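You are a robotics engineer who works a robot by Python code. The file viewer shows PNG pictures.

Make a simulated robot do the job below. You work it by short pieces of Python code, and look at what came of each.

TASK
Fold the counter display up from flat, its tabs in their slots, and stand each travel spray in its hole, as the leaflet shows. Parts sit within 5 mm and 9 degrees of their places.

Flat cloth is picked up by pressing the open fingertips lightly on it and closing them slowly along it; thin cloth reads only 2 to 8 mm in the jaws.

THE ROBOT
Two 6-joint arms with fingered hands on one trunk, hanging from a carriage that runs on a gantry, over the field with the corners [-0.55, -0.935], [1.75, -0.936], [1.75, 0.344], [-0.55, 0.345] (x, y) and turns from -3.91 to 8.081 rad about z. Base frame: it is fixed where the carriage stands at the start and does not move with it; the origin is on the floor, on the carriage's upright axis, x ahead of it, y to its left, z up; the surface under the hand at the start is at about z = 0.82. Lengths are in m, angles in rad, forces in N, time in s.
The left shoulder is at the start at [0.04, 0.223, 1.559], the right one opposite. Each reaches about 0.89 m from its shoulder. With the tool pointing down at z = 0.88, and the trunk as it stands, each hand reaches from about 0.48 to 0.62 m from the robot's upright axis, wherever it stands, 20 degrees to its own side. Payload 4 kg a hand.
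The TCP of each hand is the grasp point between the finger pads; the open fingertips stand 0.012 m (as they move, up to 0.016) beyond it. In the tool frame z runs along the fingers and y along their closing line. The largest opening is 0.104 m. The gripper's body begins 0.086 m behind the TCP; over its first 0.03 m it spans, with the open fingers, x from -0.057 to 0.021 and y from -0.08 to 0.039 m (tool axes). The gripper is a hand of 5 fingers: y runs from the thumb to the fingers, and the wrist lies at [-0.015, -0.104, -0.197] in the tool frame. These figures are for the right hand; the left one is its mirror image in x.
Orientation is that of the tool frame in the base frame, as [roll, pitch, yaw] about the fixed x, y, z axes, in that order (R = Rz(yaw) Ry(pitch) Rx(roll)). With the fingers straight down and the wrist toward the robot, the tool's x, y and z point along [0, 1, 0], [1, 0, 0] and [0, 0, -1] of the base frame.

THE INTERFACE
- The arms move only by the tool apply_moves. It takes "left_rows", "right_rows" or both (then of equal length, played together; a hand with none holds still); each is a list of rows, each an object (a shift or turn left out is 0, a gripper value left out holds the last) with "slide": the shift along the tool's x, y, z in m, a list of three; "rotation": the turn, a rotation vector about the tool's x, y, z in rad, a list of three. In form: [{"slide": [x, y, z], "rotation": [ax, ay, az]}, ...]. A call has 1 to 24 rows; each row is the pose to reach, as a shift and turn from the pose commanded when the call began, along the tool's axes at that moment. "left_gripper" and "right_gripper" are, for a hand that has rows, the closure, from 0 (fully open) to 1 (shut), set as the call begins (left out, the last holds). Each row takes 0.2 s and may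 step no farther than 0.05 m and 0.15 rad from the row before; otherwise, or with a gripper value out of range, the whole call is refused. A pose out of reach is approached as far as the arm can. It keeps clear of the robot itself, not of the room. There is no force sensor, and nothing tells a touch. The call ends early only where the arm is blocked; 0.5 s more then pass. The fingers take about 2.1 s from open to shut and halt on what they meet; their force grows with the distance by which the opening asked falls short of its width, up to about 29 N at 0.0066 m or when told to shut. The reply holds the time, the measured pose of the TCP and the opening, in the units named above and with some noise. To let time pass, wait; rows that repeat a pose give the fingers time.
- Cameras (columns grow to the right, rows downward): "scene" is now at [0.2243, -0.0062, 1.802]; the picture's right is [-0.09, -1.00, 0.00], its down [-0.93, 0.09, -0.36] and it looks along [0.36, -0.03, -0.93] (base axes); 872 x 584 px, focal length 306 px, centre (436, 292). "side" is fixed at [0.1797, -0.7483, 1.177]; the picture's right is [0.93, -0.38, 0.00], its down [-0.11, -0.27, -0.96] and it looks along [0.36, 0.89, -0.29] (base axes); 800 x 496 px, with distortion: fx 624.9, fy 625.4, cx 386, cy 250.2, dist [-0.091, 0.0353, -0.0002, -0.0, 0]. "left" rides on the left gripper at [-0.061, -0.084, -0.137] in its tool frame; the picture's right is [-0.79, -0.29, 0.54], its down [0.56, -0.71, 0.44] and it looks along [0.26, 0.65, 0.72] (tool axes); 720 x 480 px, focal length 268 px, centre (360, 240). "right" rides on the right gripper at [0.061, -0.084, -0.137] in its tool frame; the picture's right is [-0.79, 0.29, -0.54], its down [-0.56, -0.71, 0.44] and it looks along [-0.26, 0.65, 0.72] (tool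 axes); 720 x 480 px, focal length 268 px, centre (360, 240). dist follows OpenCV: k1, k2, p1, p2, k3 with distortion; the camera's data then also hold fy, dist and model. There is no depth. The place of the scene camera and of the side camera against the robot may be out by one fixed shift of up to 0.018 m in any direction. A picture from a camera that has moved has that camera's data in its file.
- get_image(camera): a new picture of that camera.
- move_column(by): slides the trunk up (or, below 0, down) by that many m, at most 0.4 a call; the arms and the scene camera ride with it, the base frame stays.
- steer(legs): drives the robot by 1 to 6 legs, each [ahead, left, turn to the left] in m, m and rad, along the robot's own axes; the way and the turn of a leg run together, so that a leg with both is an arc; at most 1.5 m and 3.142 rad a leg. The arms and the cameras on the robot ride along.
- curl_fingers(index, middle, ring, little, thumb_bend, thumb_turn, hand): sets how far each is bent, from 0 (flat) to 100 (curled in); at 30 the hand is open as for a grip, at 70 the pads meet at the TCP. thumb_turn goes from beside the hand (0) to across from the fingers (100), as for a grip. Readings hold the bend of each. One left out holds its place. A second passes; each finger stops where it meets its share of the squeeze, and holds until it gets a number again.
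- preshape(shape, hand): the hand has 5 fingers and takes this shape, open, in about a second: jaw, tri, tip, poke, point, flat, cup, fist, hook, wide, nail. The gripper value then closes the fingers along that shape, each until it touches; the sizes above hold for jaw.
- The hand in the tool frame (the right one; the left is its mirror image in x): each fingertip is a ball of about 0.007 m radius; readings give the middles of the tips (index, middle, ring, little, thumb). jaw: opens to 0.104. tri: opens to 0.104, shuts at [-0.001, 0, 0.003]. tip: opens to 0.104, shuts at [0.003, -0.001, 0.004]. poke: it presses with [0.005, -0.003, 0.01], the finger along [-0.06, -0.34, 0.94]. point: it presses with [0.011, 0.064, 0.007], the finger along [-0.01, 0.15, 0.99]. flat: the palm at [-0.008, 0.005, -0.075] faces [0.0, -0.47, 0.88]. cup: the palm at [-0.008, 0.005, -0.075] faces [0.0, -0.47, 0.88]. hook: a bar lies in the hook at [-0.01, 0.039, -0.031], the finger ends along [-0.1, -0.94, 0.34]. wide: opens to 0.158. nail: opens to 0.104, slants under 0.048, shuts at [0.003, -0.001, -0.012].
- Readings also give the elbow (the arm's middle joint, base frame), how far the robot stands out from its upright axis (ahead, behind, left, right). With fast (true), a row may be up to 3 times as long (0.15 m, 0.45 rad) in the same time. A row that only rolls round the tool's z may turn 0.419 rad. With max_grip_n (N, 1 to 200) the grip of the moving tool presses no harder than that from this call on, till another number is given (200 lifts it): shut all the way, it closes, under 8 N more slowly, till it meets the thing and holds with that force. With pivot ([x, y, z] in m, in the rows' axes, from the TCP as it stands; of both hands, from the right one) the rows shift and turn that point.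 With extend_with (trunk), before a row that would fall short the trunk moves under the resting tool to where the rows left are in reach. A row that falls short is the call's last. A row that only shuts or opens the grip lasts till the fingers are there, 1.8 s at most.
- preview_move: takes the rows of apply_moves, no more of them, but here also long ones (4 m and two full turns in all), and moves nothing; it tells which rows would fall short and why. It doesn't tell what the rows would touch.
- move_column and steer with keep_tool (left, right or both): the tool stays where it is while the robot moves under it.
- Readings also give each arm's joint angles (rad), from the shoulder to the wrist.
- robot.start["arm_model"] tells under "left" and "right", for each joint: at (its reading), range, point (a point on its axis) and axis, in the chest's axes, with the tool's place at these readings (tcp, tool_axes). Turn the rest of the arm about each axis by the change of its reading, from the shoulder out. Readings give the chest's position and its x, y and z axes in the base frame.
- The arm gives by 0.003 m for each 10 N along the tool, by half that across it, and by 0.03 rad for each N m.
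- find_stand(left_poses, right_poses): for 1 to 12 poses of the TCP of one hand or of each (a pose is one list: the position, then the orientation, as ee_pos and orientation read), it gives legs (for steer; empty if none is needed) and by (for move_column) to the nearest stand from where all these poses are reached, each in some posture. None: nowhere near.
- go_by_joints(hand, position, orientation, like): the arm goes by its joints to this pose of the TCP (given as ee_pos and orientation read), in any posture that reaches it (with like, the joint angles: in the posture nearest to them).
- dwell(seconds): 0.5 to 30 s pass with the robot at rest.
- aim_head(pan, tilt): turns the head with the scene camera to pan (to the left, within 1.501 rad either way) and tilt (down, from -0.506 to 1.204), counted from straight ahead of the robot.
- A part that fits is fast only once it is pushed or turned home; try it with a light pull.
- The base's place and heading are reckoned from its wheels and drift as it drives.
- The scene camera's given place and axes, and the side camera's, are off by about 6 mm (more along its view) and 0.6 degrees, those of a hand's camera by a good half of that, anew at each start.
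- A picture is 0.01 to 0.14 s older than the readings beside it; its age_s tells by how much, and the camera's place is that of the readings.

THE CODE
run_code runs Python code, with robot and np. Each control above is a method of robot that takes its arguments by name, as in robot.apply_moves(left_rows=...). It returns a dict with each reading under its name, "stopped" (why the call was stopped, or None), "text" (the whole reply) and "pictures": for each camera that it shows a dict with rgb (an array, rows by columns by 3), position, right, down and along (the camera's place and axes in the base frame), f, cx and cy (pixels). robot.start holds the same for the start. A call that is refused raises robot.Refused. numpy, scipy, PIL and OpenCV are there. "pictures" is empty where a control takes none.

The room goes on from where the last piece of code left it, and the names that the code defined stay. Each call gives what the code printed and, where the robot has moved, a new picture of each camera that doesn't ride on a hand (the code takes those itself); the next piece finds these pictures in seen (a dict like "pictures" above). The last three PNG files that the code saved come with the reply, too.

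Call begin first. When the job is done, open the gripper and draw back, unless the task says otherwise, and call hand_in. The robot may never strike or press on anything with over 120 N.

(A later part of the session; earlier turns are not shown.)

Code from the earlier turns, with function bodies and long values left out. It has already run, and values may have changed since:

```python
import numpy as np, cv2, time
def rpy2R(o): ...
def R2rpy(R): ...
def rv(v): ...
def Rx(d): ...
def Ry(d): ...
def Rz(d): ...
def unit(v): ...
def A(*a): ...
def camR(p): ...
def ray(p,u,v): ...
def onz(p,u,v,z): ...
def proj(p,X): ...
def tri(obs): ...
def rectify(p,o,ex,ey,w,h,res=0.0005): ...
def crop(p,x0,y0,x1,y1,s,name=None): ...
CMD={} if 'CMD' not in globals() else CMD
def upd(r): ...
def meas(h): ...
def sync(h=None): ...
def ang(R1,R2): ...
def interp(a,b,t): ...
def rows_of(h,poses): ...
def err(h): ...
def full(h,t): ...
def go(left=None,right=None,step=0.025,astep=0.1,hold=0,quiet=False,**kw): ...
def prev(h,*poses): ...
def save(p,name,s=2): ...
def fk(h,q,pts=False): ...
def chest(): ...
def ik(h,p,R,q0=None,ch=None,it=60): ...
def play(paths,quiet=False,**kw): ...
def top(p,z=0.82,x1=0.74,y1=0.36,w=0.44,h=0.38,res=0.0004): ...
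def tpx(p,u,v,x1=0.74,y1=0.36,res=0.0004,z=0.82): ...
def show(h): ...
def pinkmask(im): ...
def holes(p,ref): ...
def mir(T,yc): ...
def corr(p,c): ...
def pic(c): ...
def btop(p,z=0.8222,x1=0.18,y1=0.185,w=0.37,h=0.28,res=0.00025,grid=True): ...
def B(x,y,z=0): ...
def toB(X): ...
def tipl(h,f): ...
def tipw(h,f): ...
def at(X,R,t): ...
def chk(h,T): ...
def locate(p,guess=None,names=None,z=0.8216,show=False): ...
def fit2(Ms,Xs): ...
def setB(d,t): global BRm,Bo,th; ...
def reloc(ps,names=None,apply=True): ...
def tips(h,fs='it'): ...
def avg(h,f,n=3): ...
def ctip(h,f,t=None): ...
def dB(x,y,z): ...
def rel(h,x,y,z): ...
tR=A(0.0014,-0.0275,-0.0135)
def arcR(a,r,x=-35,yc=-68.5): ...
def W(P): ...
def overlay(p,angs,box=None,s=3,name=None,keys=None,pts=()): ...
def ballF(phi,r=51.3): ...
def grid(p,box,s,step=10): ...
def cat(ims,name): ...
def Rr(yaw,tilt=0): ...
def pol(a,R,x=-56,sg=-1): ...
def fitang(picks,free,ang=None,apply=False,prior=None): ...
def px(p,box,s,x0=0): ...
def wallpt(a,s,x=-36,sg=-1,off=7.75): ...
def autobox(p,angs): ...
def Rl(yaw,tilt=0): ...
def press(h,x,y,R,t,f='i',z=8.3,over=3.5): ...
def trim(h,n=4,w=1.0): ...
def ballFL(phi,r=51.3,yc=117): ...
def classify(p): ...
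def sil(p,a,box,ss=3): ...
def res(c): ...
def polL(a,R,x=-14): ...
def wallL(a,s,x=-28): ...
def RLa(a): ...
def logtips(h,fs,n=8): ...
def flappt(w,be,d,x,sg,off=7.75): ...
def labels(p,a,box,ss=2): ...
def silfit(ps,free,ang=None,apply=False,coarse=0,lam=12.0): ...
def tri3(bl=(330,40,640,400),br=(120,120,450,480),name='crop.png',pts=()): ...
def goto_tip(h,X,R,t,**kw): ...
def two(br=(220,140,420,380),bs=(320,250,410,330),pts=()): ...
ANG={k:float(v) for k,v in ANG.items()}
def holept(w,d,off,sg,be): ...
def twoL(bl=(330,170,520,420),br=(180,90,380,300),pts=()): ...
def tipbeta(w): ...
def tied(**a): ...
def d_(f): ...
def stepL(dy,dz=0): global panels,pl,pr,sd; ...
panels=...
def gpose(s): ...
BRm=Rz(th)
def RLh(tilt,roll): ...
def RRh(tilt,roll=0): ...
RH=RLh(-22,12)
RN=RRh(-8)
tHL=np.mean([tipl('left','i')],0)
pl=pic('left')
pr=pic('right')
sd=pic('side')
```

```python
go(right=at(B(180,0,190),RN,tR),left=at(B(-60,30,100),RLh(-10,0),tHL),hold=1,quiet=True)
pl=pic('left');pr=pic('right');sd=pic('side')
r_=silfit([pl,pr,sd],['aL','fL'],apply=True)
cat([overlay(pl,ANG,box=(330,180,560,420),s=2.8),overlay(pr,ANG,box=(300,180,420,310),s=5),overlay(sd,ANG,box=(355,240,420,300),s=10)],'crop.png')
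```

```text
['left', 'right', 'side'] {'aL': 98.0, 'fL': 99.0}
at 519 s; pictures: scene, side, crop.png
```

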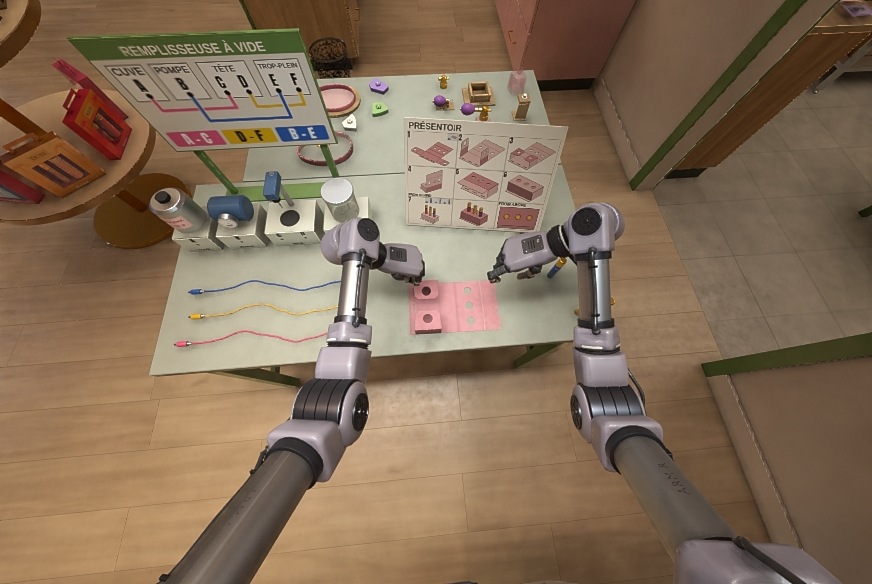

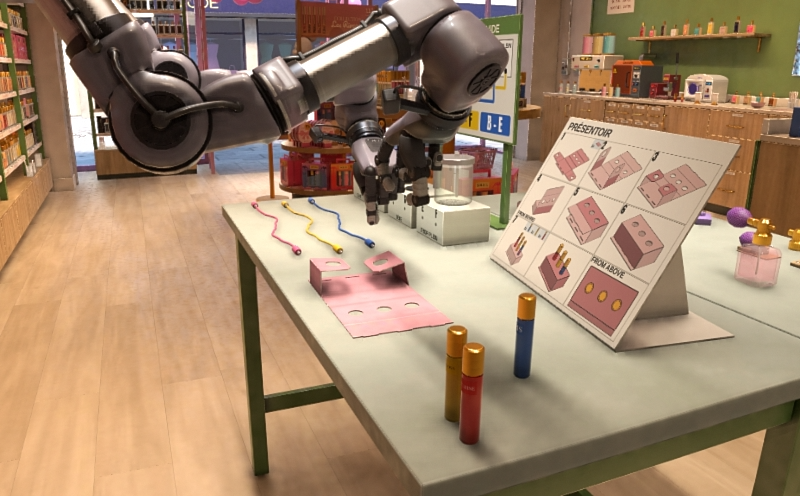

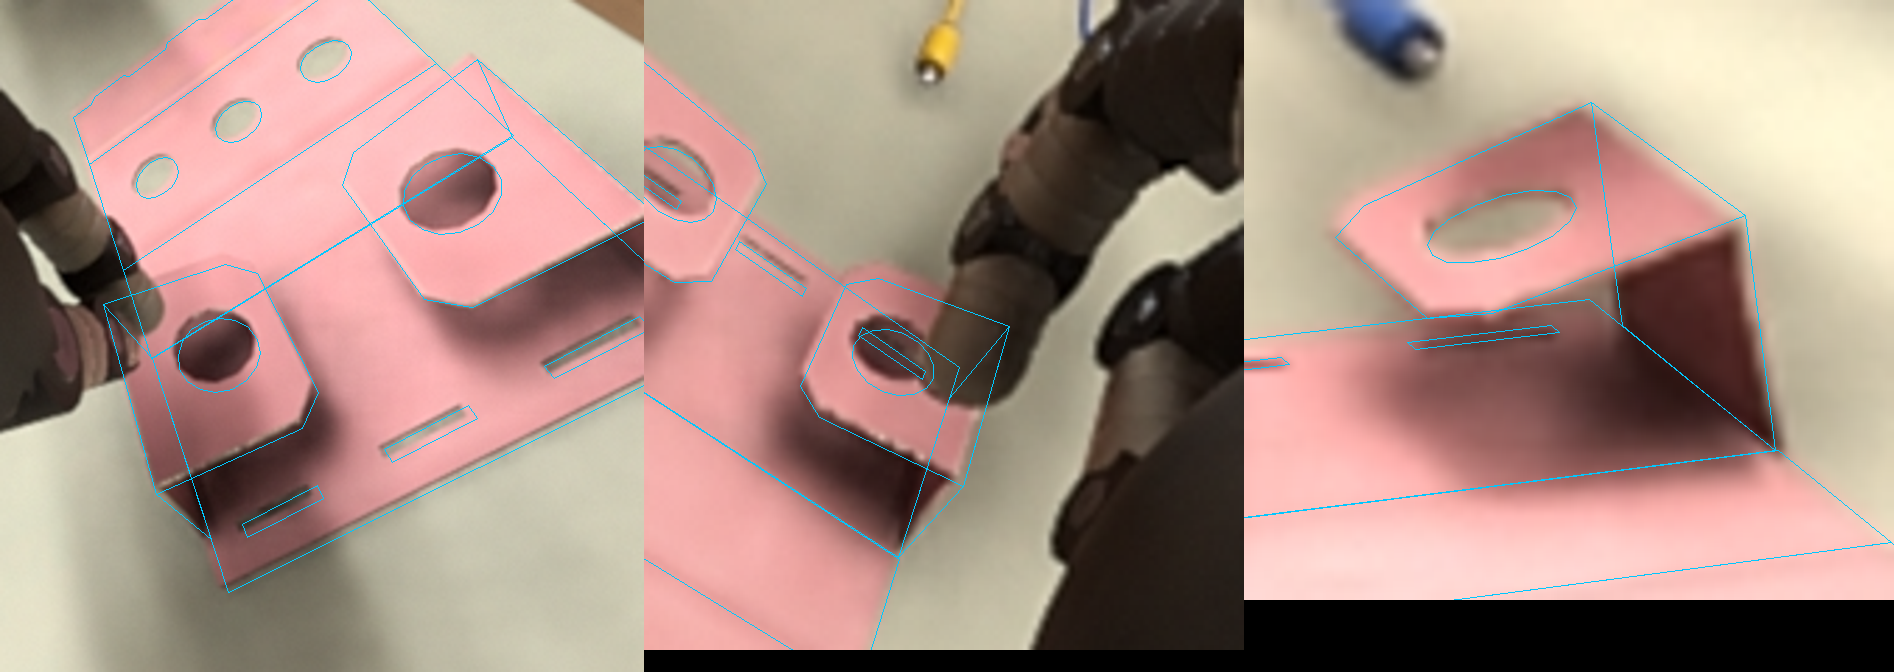

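```python
ANG['aL']=99.5;ANG['fL']=97.5
upd(robot.preshape(shape='tip',hand='right'))
go(right=(B(105,-62,110),RRh(-15)),right_gripper=1.0,max_grip_n=12,hold=3,quiet=True)
r=robot.steer(legs=[[0.03,-0.12,0]],keep_tool='both'); upd(r); sync(); print(r['stopped'],chest()[0])
upd(robot.preshape(shape='tri',hand='left'))
def fpose(w,be,d=22,off=-1.0,x=-35.25):
    # hand pose aligned with the left flap
    return (flappt(w,be,d,x,1,off), RLh(0,w+be-180))
up=lambda T,dz:(T[0]+A(0,0,dz),T[1])
print(prev('left',up(fpose(99.5,97.5),0.06),fpose(99.5,97.5),fpose(90,90),fpose(78,78),fpose(74,70)))
print(prev('right',(B(105,-62,8),RRh(-15))))
print(np.round(toB(fpose(99.5,97.5)[0]),1),np.round(toB(fpose(78,78)[0]),1)); print(chk('left',fpose(74,70)))
show('right')
```

```text
None [0.0258 0.0878 1.4138]
left hand would fall short: row 4, 5 (row 4: the arm is stretched; short by 0.007 m and 0.209 rad; the last pose is in reach with the trunk moved by -0.25 m; with extend_with the robot looks for a place from which the rows are in reach)
left fingertips at the last pose, as now bent (base frame): [[0.563, 0.109, 0.878], [0.579, 0.109, 0.865], [0.629, 0.172, 0.904], [0.645, 0.175, 0.899], [0.576, 0.226, 0.873]]
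every row is in reach
right fingertips at the last pose, as now bent (base frame): [[0.433, 0.056, 0.831], [0.45, 0.014, 0.873], [0.466, 0.009, 0.88], [0.482, 0.004, 0.885], [0.439, -0.005, 0.816]]
[-35.3  47.3  34.8] [-35.2  63.2  49.9]
left q=[ 1.03 -0.12  0.    0.11  0.59 -1.61 -1.36] e=0.0816 elbow=[0.35 0.27 1.22] wrist=[0.63 0.29 1.07]
right tip [48.0, 93.0, 95.0, 96.0, 46.0, 100.0] 0.0594 [[8.7, 35.8, 3.6], [-10.0, -4.3, -47.4], [-26.4, -6.9, -54.5], [-42.7, -10.3, -61.3], [0.1, -36.8, 3.5]]
at 528 s; pictures: scene, side
```

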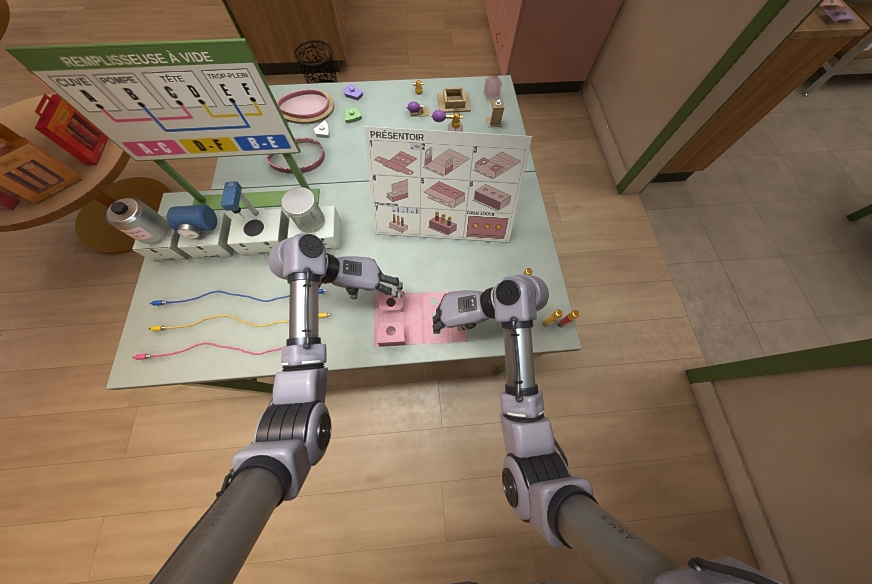

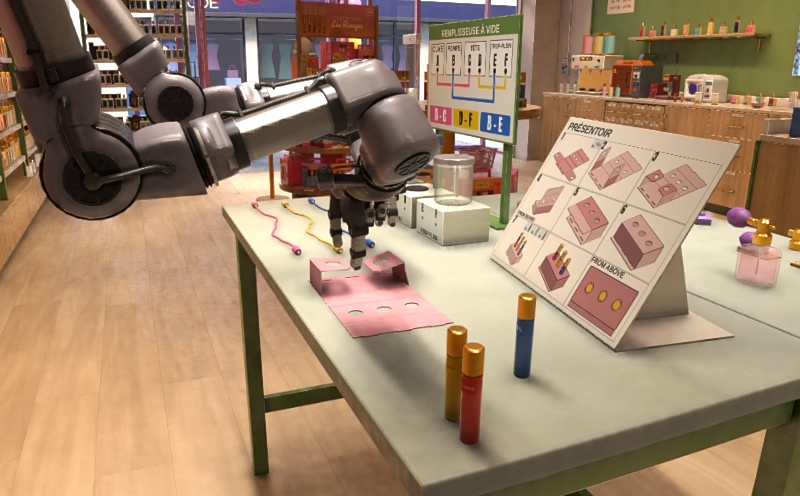

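```python
c0,Rc=chest()
TRh=(B(112,-62,8),RRh(-15))
for dx,dy,dz in [(0.08,-0.01,0),(0.1,-0.01,-0.03),(0.07,-0.01,-0.05),(0.12,-0.01,0.0)]:
    ch=(c0+A(dx,dy,dz),Rc); print(dx,dy,dz)
    for h,T in (('left',fpose(99.5,97.5)),('left',fpose(75,73)),('right',TRh)):
        o=ik(h,T[0],T[1],ch=ch); print('  ',h,np.round(o[0],2),np.round(o[1],4))
print(robot.find_stand(left_poses=[list(T[0])+list(R2rpy(T[1])) for T in (fpose(99.5,97.5),fpose(75,73))],right_poses=[list(TRh[0])+list(R2rpy(TRh[1]))])['text'][:400])
```

```text
0.08 -0.01 0
   left [ 0.07 -0.22  0.    1.62  0.44 -1.45 -1.71] 0.0001
   left [ 0.92 -0.13  0.    0.19  0.61 -1.59 -1.42] 0.0053
   right [-0.1  -0.15  0.    1.66  0.76 -1.56 -1.56] 0.0
0.1 -0.01 -0.03
   left [ 0.01 -0.26  0.    1.77  0.4  -1.55 -1.69] 0.0
   left [ 0.62 -0.15  0.    0.89  0.61 -1.92 -1.2 ] 0.0001
   right [-0.17 -0.18  0.    1.83  0.73 -1.64 -1.51] 0.0
0.07 -0.01 -0.05
   left [ 0.1  -0.25  0.    1.73  0.41 -1.58 -1.65] 0.0002
   left [ 0.75 -0.14  0.    0.71  0.63 -1.88 -1.22] 0.0
   right [-0.09 -0.18  0.    1.82  0.74 -1.68 -1.46] 0.0001
0.12 -0.01 0.0
   left [-0.04 -0.25  0.    1.74  0.42 -1.47 -1.73] 0.0
   left [ 0.56 -0.15  0.    0.87  0.59 -1.87 -1.25] 0.0001
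   right [-0.21 -0.17  0.    1.77  0.74 -1.57 -1.58] 0.0
legs: [[0.3, 0.0, 0.0]]
by: 0.0
at 529 s; pictures: scene, side
```

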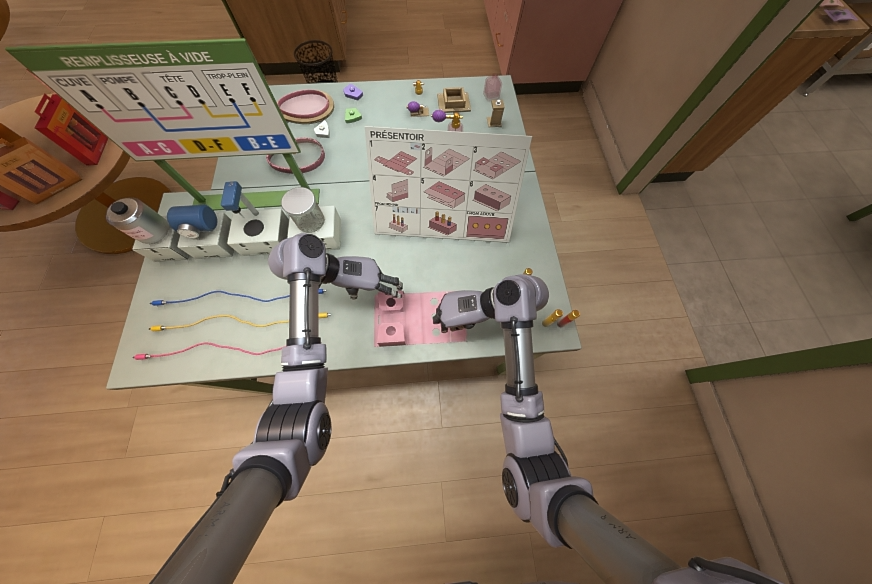

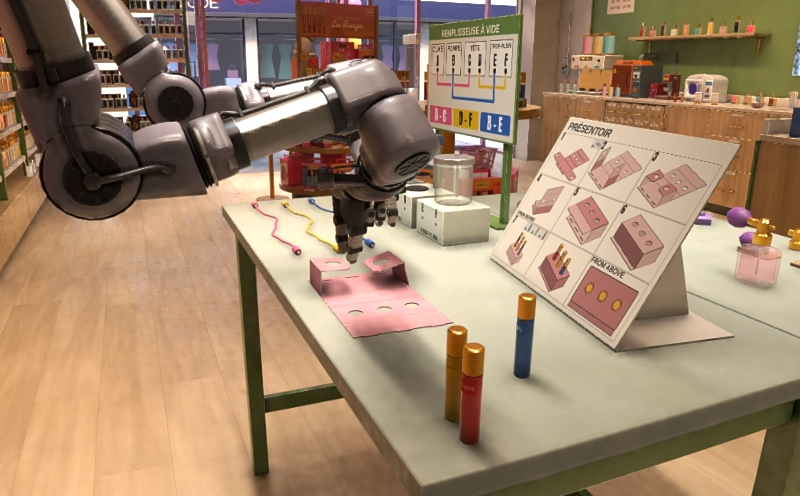

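```python
TRh=(B(148,-60,8),RRh(-13))
go(right=up(TRh,0.11),left=up(fpose(90,90),0.08),quiet=True)
r=robot.steer(legs=[[0.12,-0.035,0]],keep_tool='both'); upd(r); sync(); print(r['stopped'],chest()[0])
print(prev('left',up(fpose(99.5,97.5),0.06),fpose(99.5,97.5),fpose(90,90),fpose(78,78),fpose(75,73)))
print(prev('right',TRh)); show('right')
```

```text
None [0.1149 0.062  1.4129]
every row is in reach
left fingertips at the last pose, as now bent (base frame): [[0.561, 0.109, 0.877], [0.578, 0.108, 0.865], [0.624, 0.173, 0.906], [0.642, 0.175, 0.904], [0.574, 0.226, 0.873]]
every row is in reach
right fingertips at the last pose, as now bent (base frame): [[0.438, -0.014, 0.826], [0.453, -0.03, 0.885], [0.47, -0.034, 0.891], [0.485, -0.037, 0.896], [0.447, -0.016, 0.827]]
right tip [71.0, 100.0, 100.0, 100.0, 70.0, 100.0] 0.0002 [[5.0, -1.0, 3.1], [-10.1, -2.6, -58.2], [-27.4, -5.4, -65.3], [-42.5, -7.4, -69.7], [-3.7, -2.3, 1.1]]
at 533 s; pictures: scene, side
```

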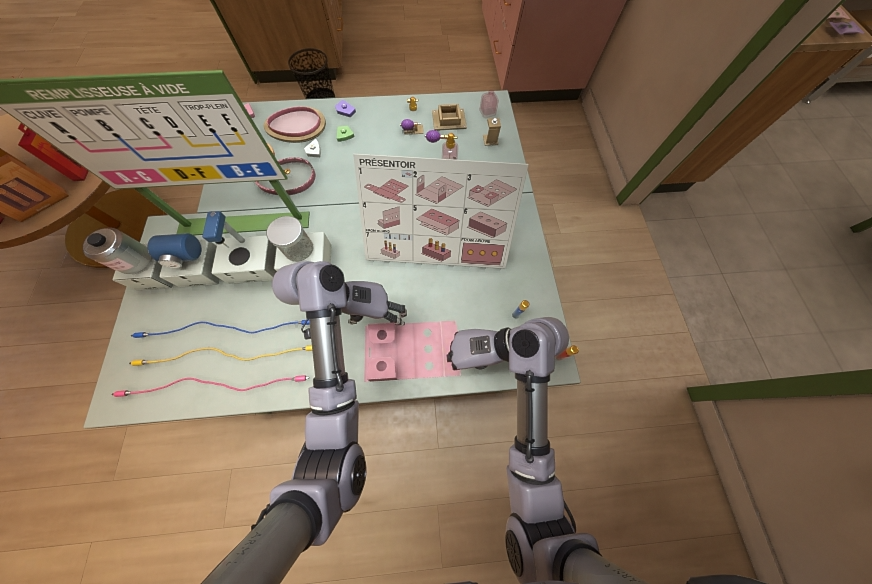

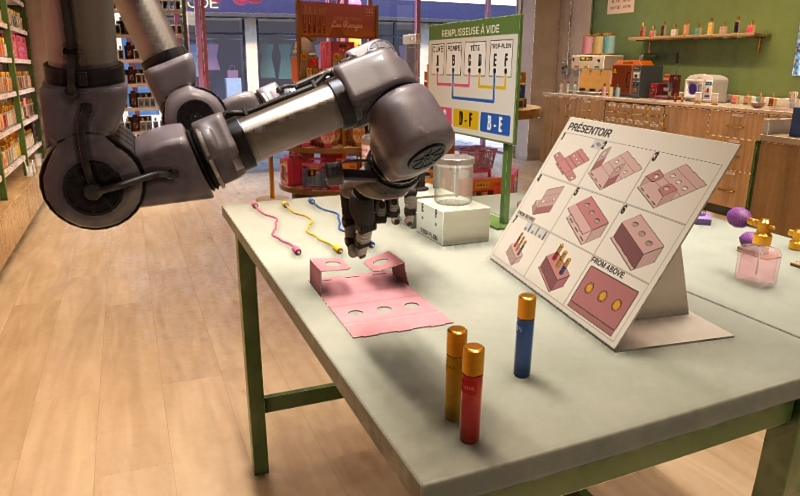

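```python
go(right=(B(160,-60,190),RRh(-13)),left=up(fpose(99.5,97.5),0.05),quiet=True,left_gripper=0.12,hold=1)
pl=pic('left');pr=pic('right')
r_=silfit([pl,pr],['dx','dy','dth'],apply=True)
F0=fpose(99.5,97.5,d=20,off=0.0)
go(left=(F0[0]-F0[1][:,2]*0.03,F0[1]),quiet=True)
go(left=F0,step=0.008,hold=1,quiet=True)
go(left=F0,hold=10,quiet=True,left_gripper=1.0,max_grip_n=7)
show('left')
pl=pic('left');pr=pic('right');sd=pic('side')
def v3(): cat([overlay(pl,ANG,box=(330,200,600,450),s=2.6),overlay(pr,ANG,box=(330,190,450,320),s=4.6),overlay(sd,ANG,box=(300,225,420,320),s=6)],'crop.png')
v3()
```

```text
['left', 'right'] {'dx': 2.5, 'dy': -0.5, 'dth': 0.1}
left tri [50.0, 52.0, 100.0, 100.0, 49.0, 100.0] 0.0523 [[-9.1, 33.0, 2.7], [10.8, 30.7, 4.0], [27.5, -4.9, -64.3], [42.6, -7.7, -70.4], [0.7, -36.0, 2.5]]
at 540 s; pictures: scene, side, crop.png
```

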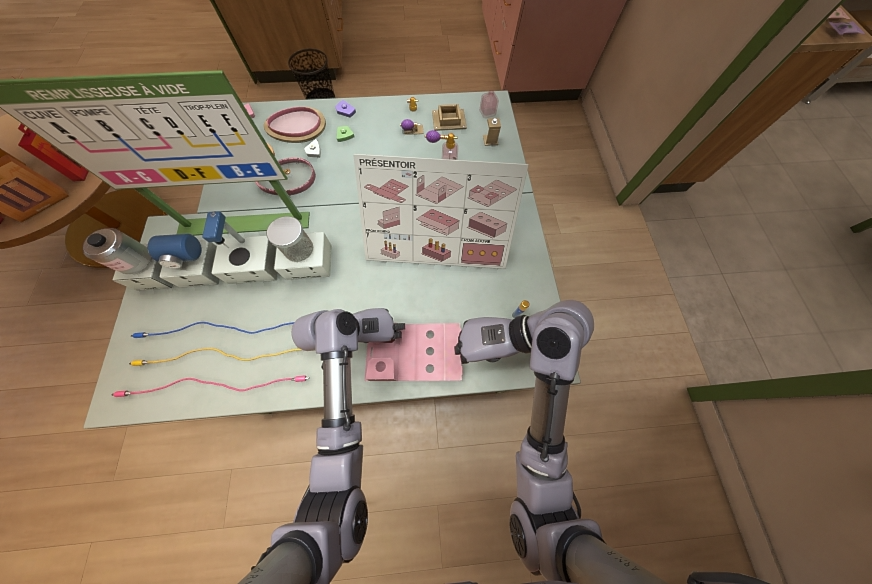

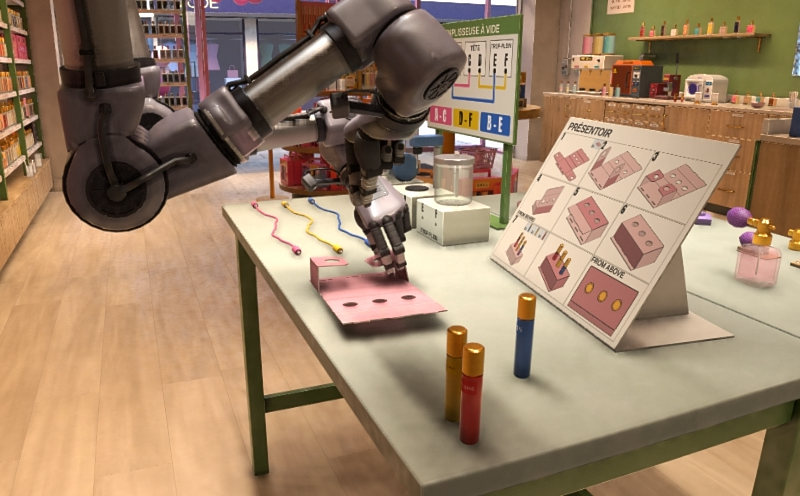

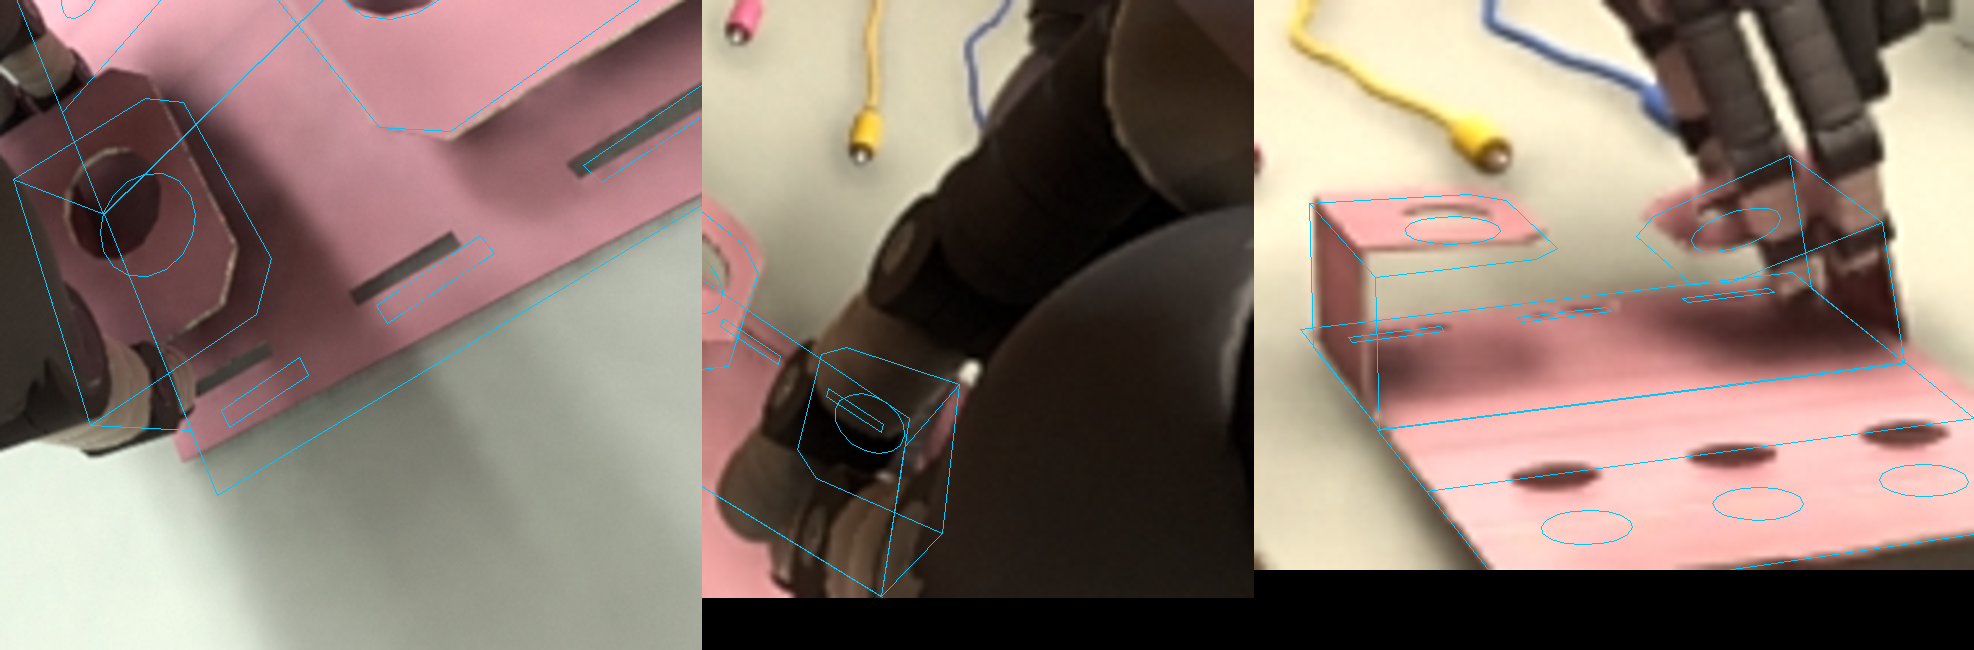

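```python
def rotabout(T,Rb,c):
    Rw=BRm@Rb@BRm.T
    return (c+Rw@(T[0]-c),Rw@T[1])
G1=rotabout(CMD['left'],Ry(4.3),B(-82,0,0))
go(left=G1,step=0.002,astep=0.02,hold=2,quiet=True)
pl=pic('left');pr=pic('right');sd=pic('side')
r_=silfit([pl,pr],['dx','dy','dth'],apply=True,coarse=1)
def v3(): cat([overlay(pl,ANG,box=(280,120,600,450),s=2.2),overlay(pr,ANG,box=(250,150,450,380),s=2.6),overlay(sd,ANG,box=(300,225,460,345),s=4.5)],'crop.png')
v3()
```

```text
['left', 'right'] {'dx': 4.2, 'dy': -3.8, 'dth': -3.6}
at 541 s; pictures: scene, side, crop.png
```

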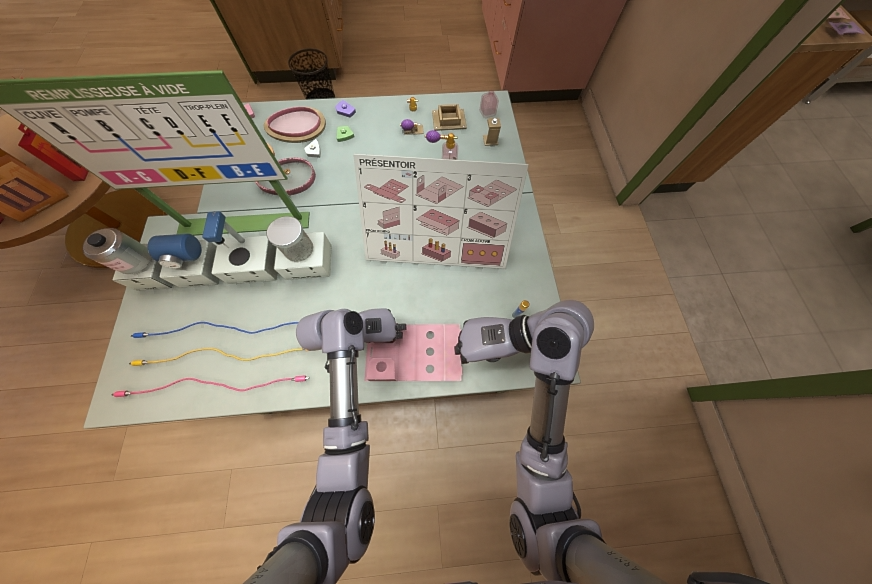

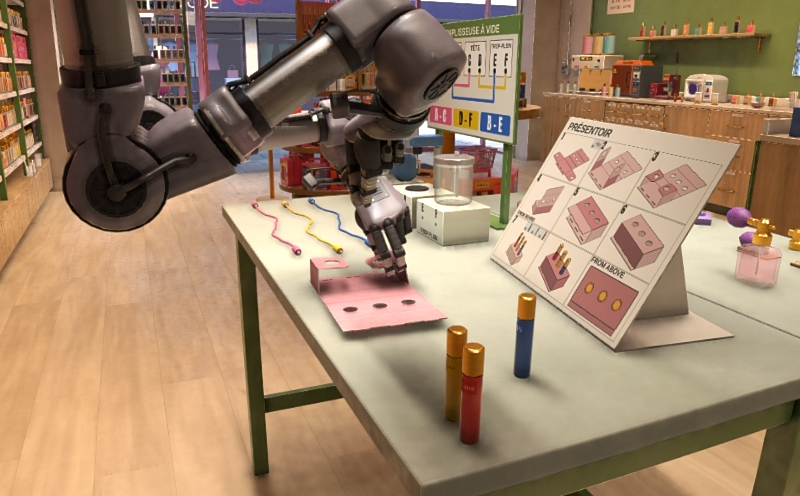

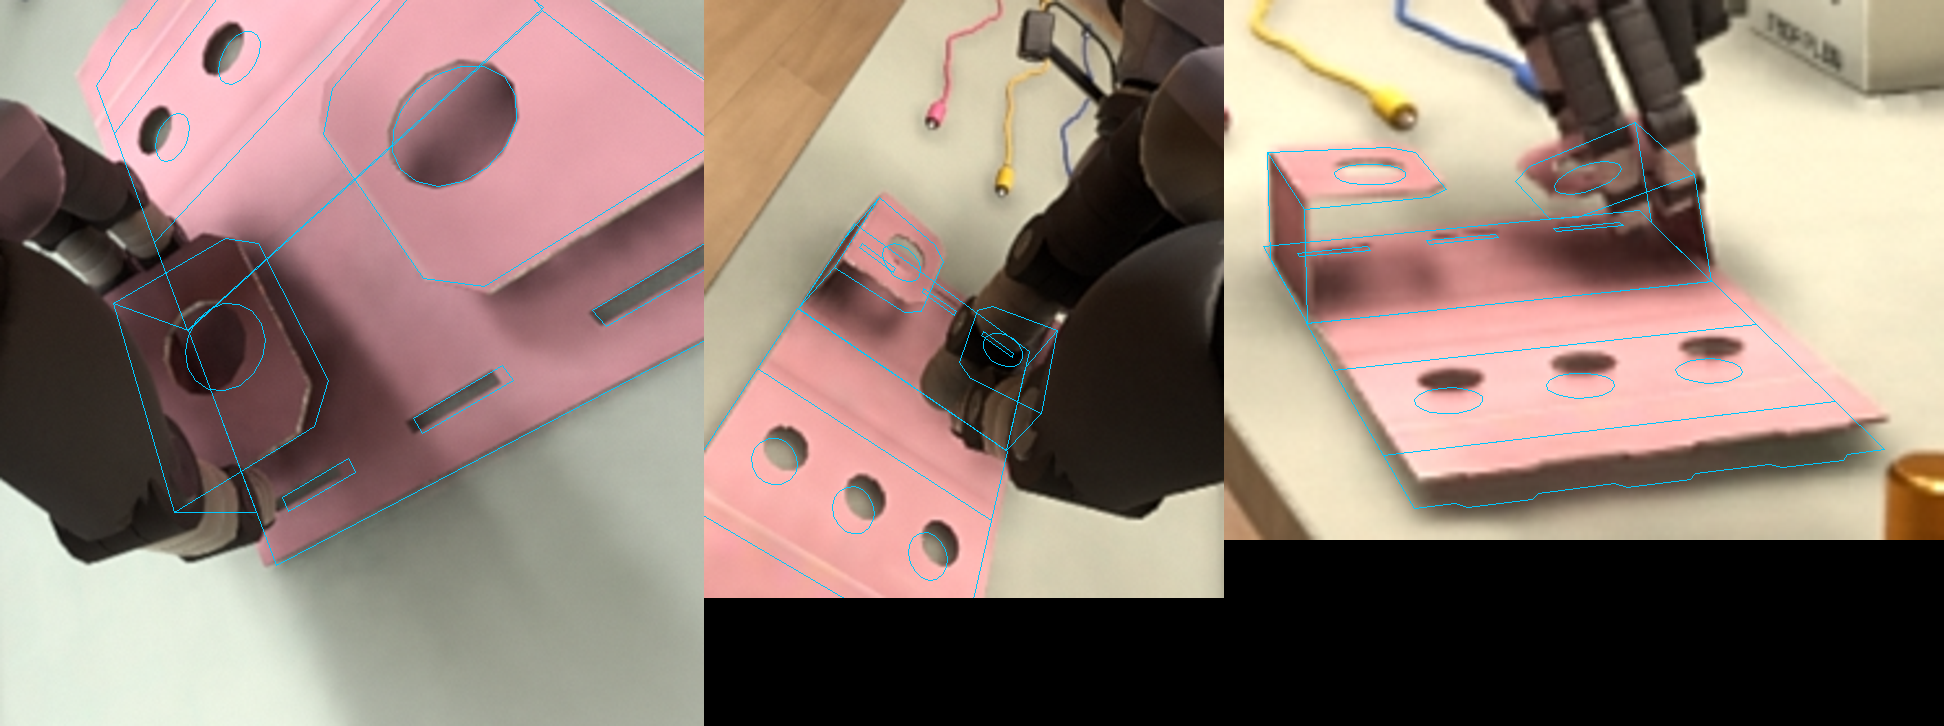

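```python
G1=(G1[0]+A(0,0,-0.002),G1[1])
tHR2=tipl('right','i'); RHR=RRh(-13)
go(left=G1,right=at(B(146,-58,30),RHR,tHR2),quiet=True)
go(right=at(B(146,-58,12),RHR,tHR2),step=0.005,quiet=True)
go(right=at(B(146,-58,6),RHR,tHR2),step=0.002,hold=2,quiet=True)
print(np.round(toB(tipw('right','i')),1),np.round(toB(tipw('right','t')),1)); show('left')
pl=pic('left');pr=pic('right');sd=pic('side')
r_=silfit([pl,pr],['dx','dy','dth'],apply=True,coarse=1)
def v3(): cat([overlay(pl,ANG,box=(280,120,600,450),s=2.4),overlay(pr,ANG,box=(330,40,480,240),s=3.6),overlay(sd,ANG,box=(300,225,460,345),s=4)],'crop.png')
v3()
```

```text
[147.3 -56.5   9.3] [148.5 -48.5  10.2]
left tri [51.0, 53.0, 100.0, 100.0, 50.0, 100.0] 0.051 [[-7.8, 31.5, 2.9], [9.6, 29.9, 2.6], [27.0, -3.7, -65.7], [42.9, -7.1, -70.2], [0.4, -34.0, 3.2]]
['left', 'right'] {'dx': -2.0, 'dy': 0.5, 'dth': 0.7}
at 545 s; pictures: scene, side, crop.png
```

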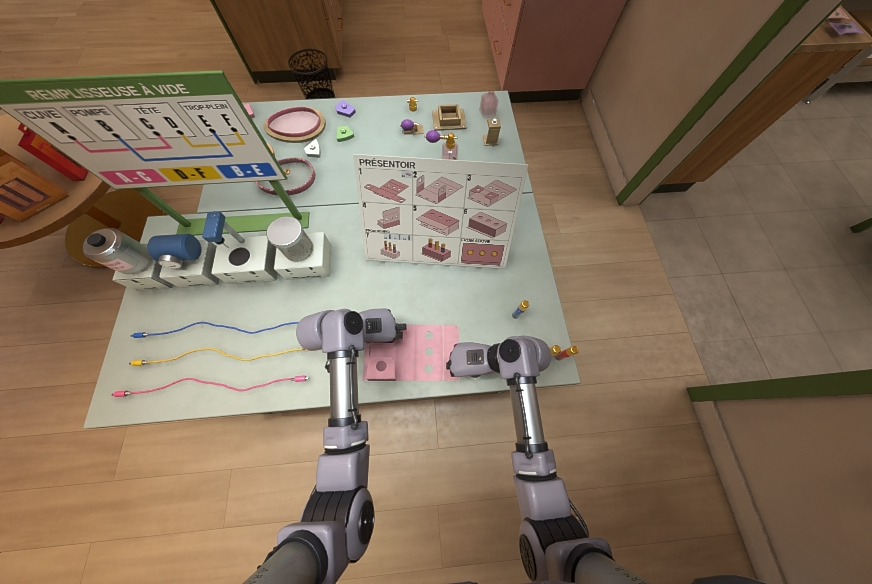

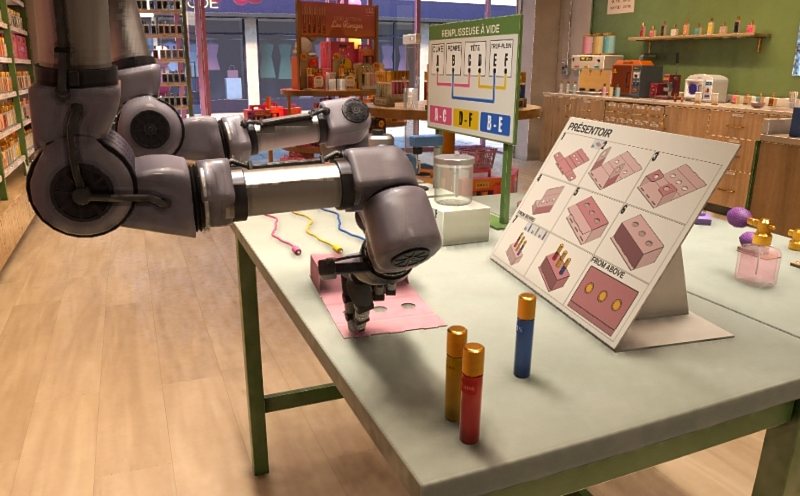

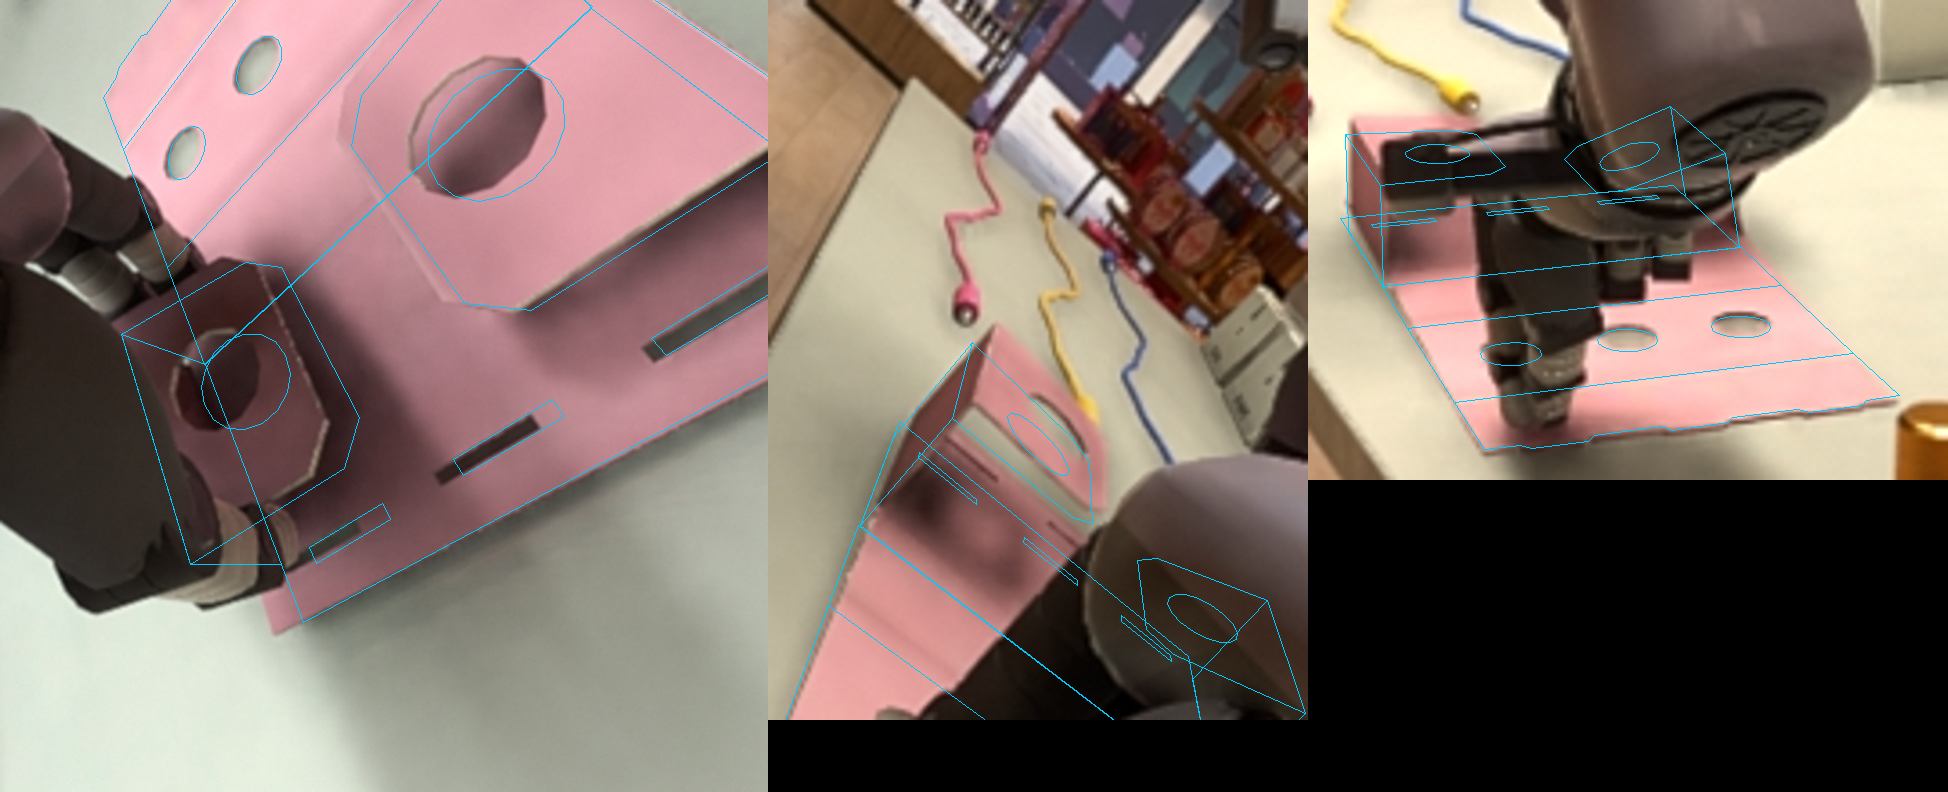

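```python
from scipy.optimize import least_squares
from scipy.spatial.transform import Rotation as Rot
def fit6(picks,free,ang=None,pose=('dx','dy','dz','rx','ry','rz'),quiet=False):
    a0=dict(ANG if ang is None else ang)
    def model(x):
        a=dict(a0); a.update(zip(free,x[:len(free)])); q=dict(dx=0,dy=0,dz=0,rx=0,ry=0,rz=0); q.update(zip(pose,x[len(free):]))
        Rb=Rz(q['rz'])@Ry(q['ry'])@Rx(q['rx']); t=A(q['dx'],q['dy'],q['dz'])
        return a,Rb,t
    def res_(x):
        a,Rb,t=model(x); P=panels(**a); out=[]
        for p,k,i,u,v in picks:
            X=np.mean(P[k],0) if i is None else np.array(P[k][i])
            out+=list(np.array(proj(p,B(*(Rb@X+t)))).ravel()[:2]-A(u,v))
        return np.array(out)
    r=least_squares(res_,[a0[k] for k in free]+[0]*len(pose),loss='soft_l1')
    if not quiet: print({k:round(float(v),1) for k,v in zip(list(free)+list(pose),r.x)},'res',np.round(r.fun,1))
    return model(r.x)
fl=px(pl,(280,120,600,450),2.4,0)
print(fl('base',3,274,636)[1:])
picks=[fl('base',3,274,636),fl('s1',0,436,472),fl('s1',3,443,487),fl('s1',1,531,413),fl('s1',2,540,428),fl('s2',0,643,347),fl('s2',3,655,364),
 fl('flapR',1,349,82),fl('flapR',2,337,133),fl('flapR',3,444,301),fl('flapR',4,516,310),fl('fhR',None,477,127),
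 fl('flapL',1,222,256),fl('flapL',2,259,262),fl('flapL',3,329,424),fl('flapL',4,318,474),fl('fhL',None,216,380)]
a_,Rb_,t_=fit6(picks,['aL','fL'])
```

```text
('base', 3, 393.6666666666667, 384.5)
{'aL': 99.1, 'fL': 96.8, 'dx': -2.4, 'dy': 0.5, 'dz': 8.5, 'rx': 1.5, 'ry': 1.2, 'rz': -0.8} res [-0.8  0.1 -1.4 -1.1 -0.4 -0.   2.2 -1.7  3.6 -0.5 -0.5  0.1  1.   0.6 -0.6  1.1 -0.6  1.6  0.4  0.4 -0.6  0.3  0.9 -0.7  0.2  0.3 -0.   0.4  1.2 -1.3 -1.9
  0.1 -0.2 -0.2]
at 545 s; pictures: none, as the robot has not moved
```

```python
def flapT(w,be):
    # frame of left flap in blank coords (mm): origin at crease, rotation about x
    return A(0,75-42*np.cos(np.radians(180-w))*1 if False else 75+42*np.cos(np.radians(w)),0.75+42*np.sin(np.radians(w))), Rx(w+be-180)
def handfor(w,be,state,hand):
    a,Rb,t=state
    c0,Rf0=flapT(a['aL'],a['fL']); c0=Rb@c0+t; Rf0=Rb@Rf0
    yaw=np.degrees(np.arctan2(Rb[1,0],Rb[0,0])); Rp=Rz(yaw); tp=A(t[0],t[1],0)
    c1,Rf1=flapT(w,be); c1=Rp@c1+tp; Rf1=Rp@Rf1
    D=Rf1@Rf0.T; ph=toB(hand[0])
    return (B(*(c1+D@(ph-c0))), BRm@D@BRm.T@hand[1])
st=(a_,Rb_,t_); H0=CMD['left']
print(np.round(toB(H0[0]),1),np.round(toB(handfor(99,97,st,H0)[0]),1),np.round(toB(handfor(78,78,st,H0)[0]),1))
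print(prev('left',handfor(99,97,st,H0),handfor(88,87,st,H0),handfor(78,77,st,H0),handfor(75,72,st,H0)))
go(left=handfor(99,97,st,H0),step=0.003,quiet=True)
play({'left':[handfor(99-11*s,97-10*s,st,H0) for s in (0.2,0.4,0.6,0.8,1,1,1)]},quiet=True)
pl=pic('left');pr=pic('right');sd=pic('side')
ANG['aL']=88;ANG['fL']=87
v3()
```

```text
[-37.5  50.3  30.7] [-37.9  50.9  20.1] [-37.9  56.3  36.7]
every row is in reach
left fingertips at the last pose, as now bent (base frame): [[0.551, 0.132, 0.864], [0.566, 0.133, 0.854], [0.62, 0.16, 0.903], [0.637, 0.162, 0.898], [0.563, 0.198, 0.863]]
at 548 s; pictures: scene, side, crop.png
```

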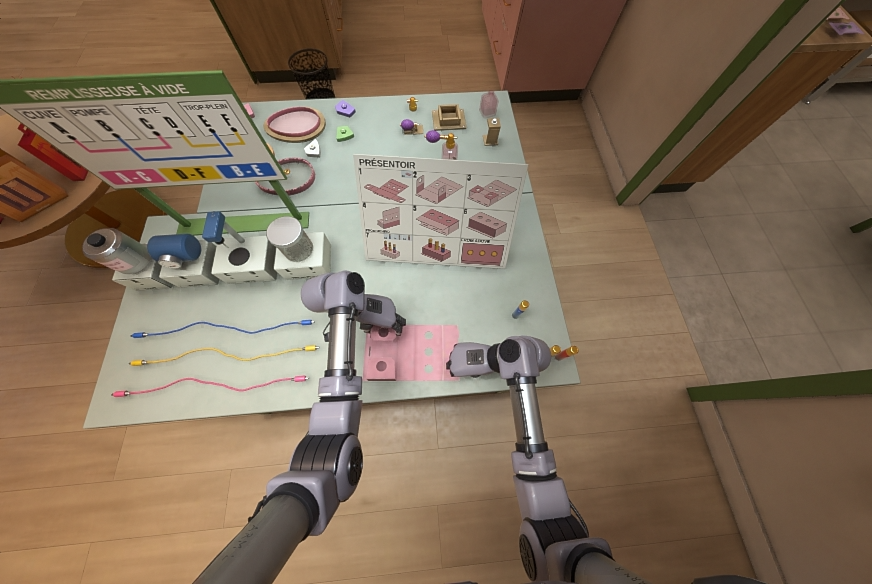

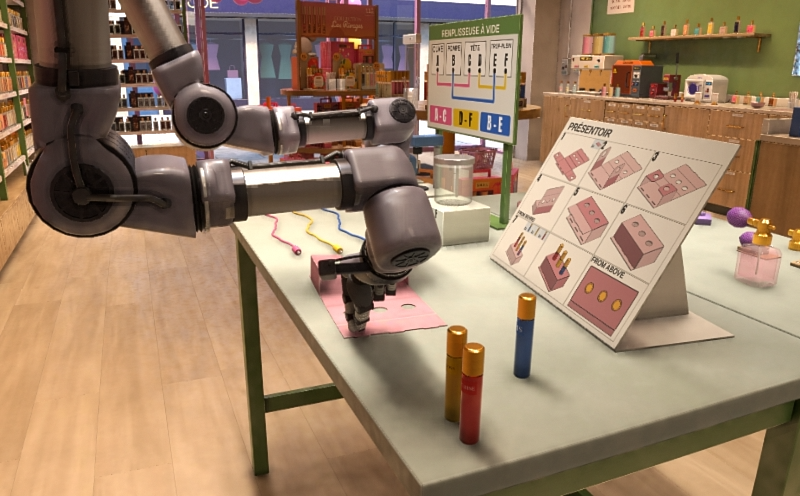

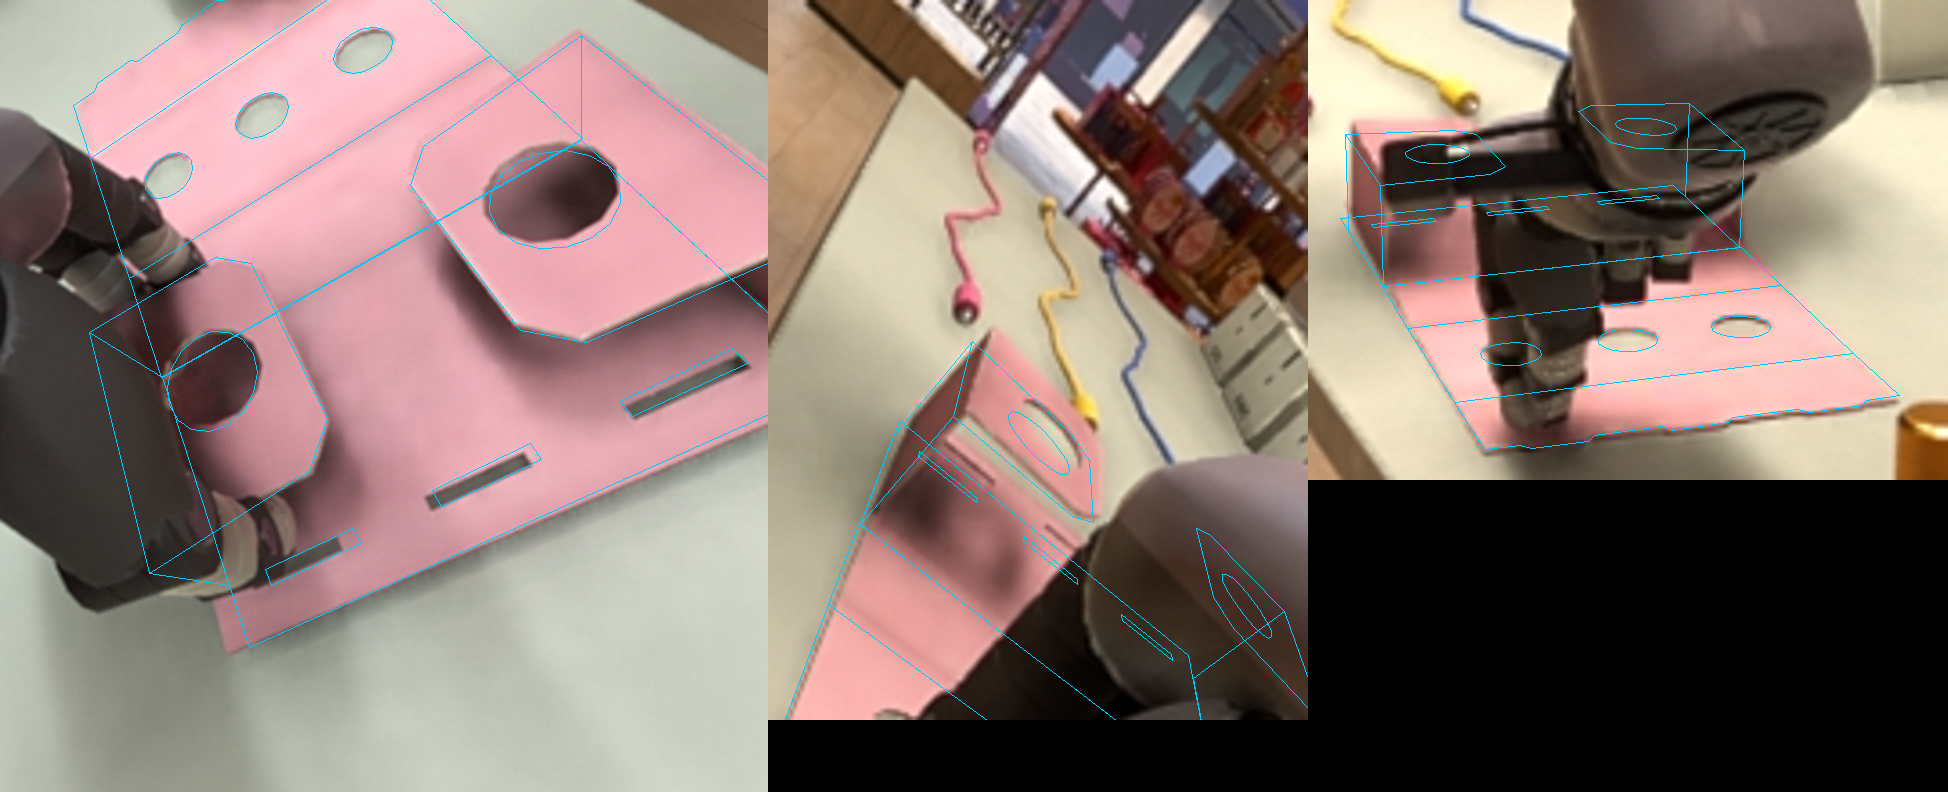

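```python
fl=px(pl,(280,120,600,450),2.4,0); fr=px(pr,(330,40,480,240),3.6,768); fs=px(sd,(300,225,460,345),4,1308)
picks=[fl('base',3,227,654),fl('s1',0,425,496),fl('s1',3,431,511),fl('s1',1,525,454),fl('s1',2,533,469),fl('s2',0,621,403),fl('s2',3,631,420),fl('s2',1,738,353),fl('s2',2,750,368),
 fl('flapR',0,577,30),fl('flapR',3,517,324),fl('flapR',4,588,341),fl('fhR',None,551,191),
 fl('flapL',1,221,256),fl('flapL',2,258,262),fl('flapL',3,328,422),fl('flapL',4,317,472),fl('fhL',None,214,378),
 fr('wallR',2,993,328),fr('wallR',0,870,513),fs('wallR',2,1353,123)]
st2=fit6(picks,['aL','fL'])
```

```text
{'aL': 91.4, 'fL': 91.3, 'dx': -2.0, 'dy': 1.8, 'dz': 6.0, 'rx': 1.2, 'ry': 1.0, 'rz': -0.4} res [ 0.9  1.  -0.9 -0.2  0.2  0.4  0.2 -2.2  1.4 -1.8 -0.9  1.3  0.3  0.8 -0.9 -0.2  0.5  0.   2.7 -0.6 -0.2  1.1 -1.4 -0.6 -0.   0.5 -0.1  0.2  0.6  0.9  2.5
 -0.9 -1.2  0.  -1.5 -0.9 -1.5  0.3  1.7  0.3 -1.3 -0.6]
at 548 s; pictures: none, as the robot has not moved
```

```python
print(err('left'))
pm,Rm=meas('left')
for nm,R_ in (('H0',H0[1]),('cmd',CMD['left'][1]),('meas',Rm)):
    Rb=BRm.T@R_@(BRm.T@Rl(0,0)).T
    print(nm,np.round(Rot.from_matrix(Rb).as_euler('xyz',degrees=True),1))
print(np.round(toB(H0[0]),1),np.round(toB(CMD['left'][0]),1),np.round(toB(pm),1)); show('left')
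cat([crop(pl,280,200,480,400,4.5),crop(seen['scene'],350,305,430,395,10)],'crop.png')
```

```text
(array([-1.0381,  0.1365,  1.9502]), array([-1.6507, -0.1654,  0.113 ]))
H0 [17.   4.3  2.9]
cmd [-5.5  4.2  1.4]
meas [-5.3  2.6  1.5]
[-37.5  50.3  30.7] [-37.9  52.3  28.6] [-38.   51.2  30.6]
left tri [51.0, 55.0, 100.0, 100.0, 50.0, 100.0] 0.048 [[-8.3, 32.3, 3.4], [9.5, 27.7, 2.6], [27.0, -3.7, -65.7], [42.9, -7.1, -70.2], [-0.6, -32.1, 1.7]]
at 548 s; pictures: crop.png
```

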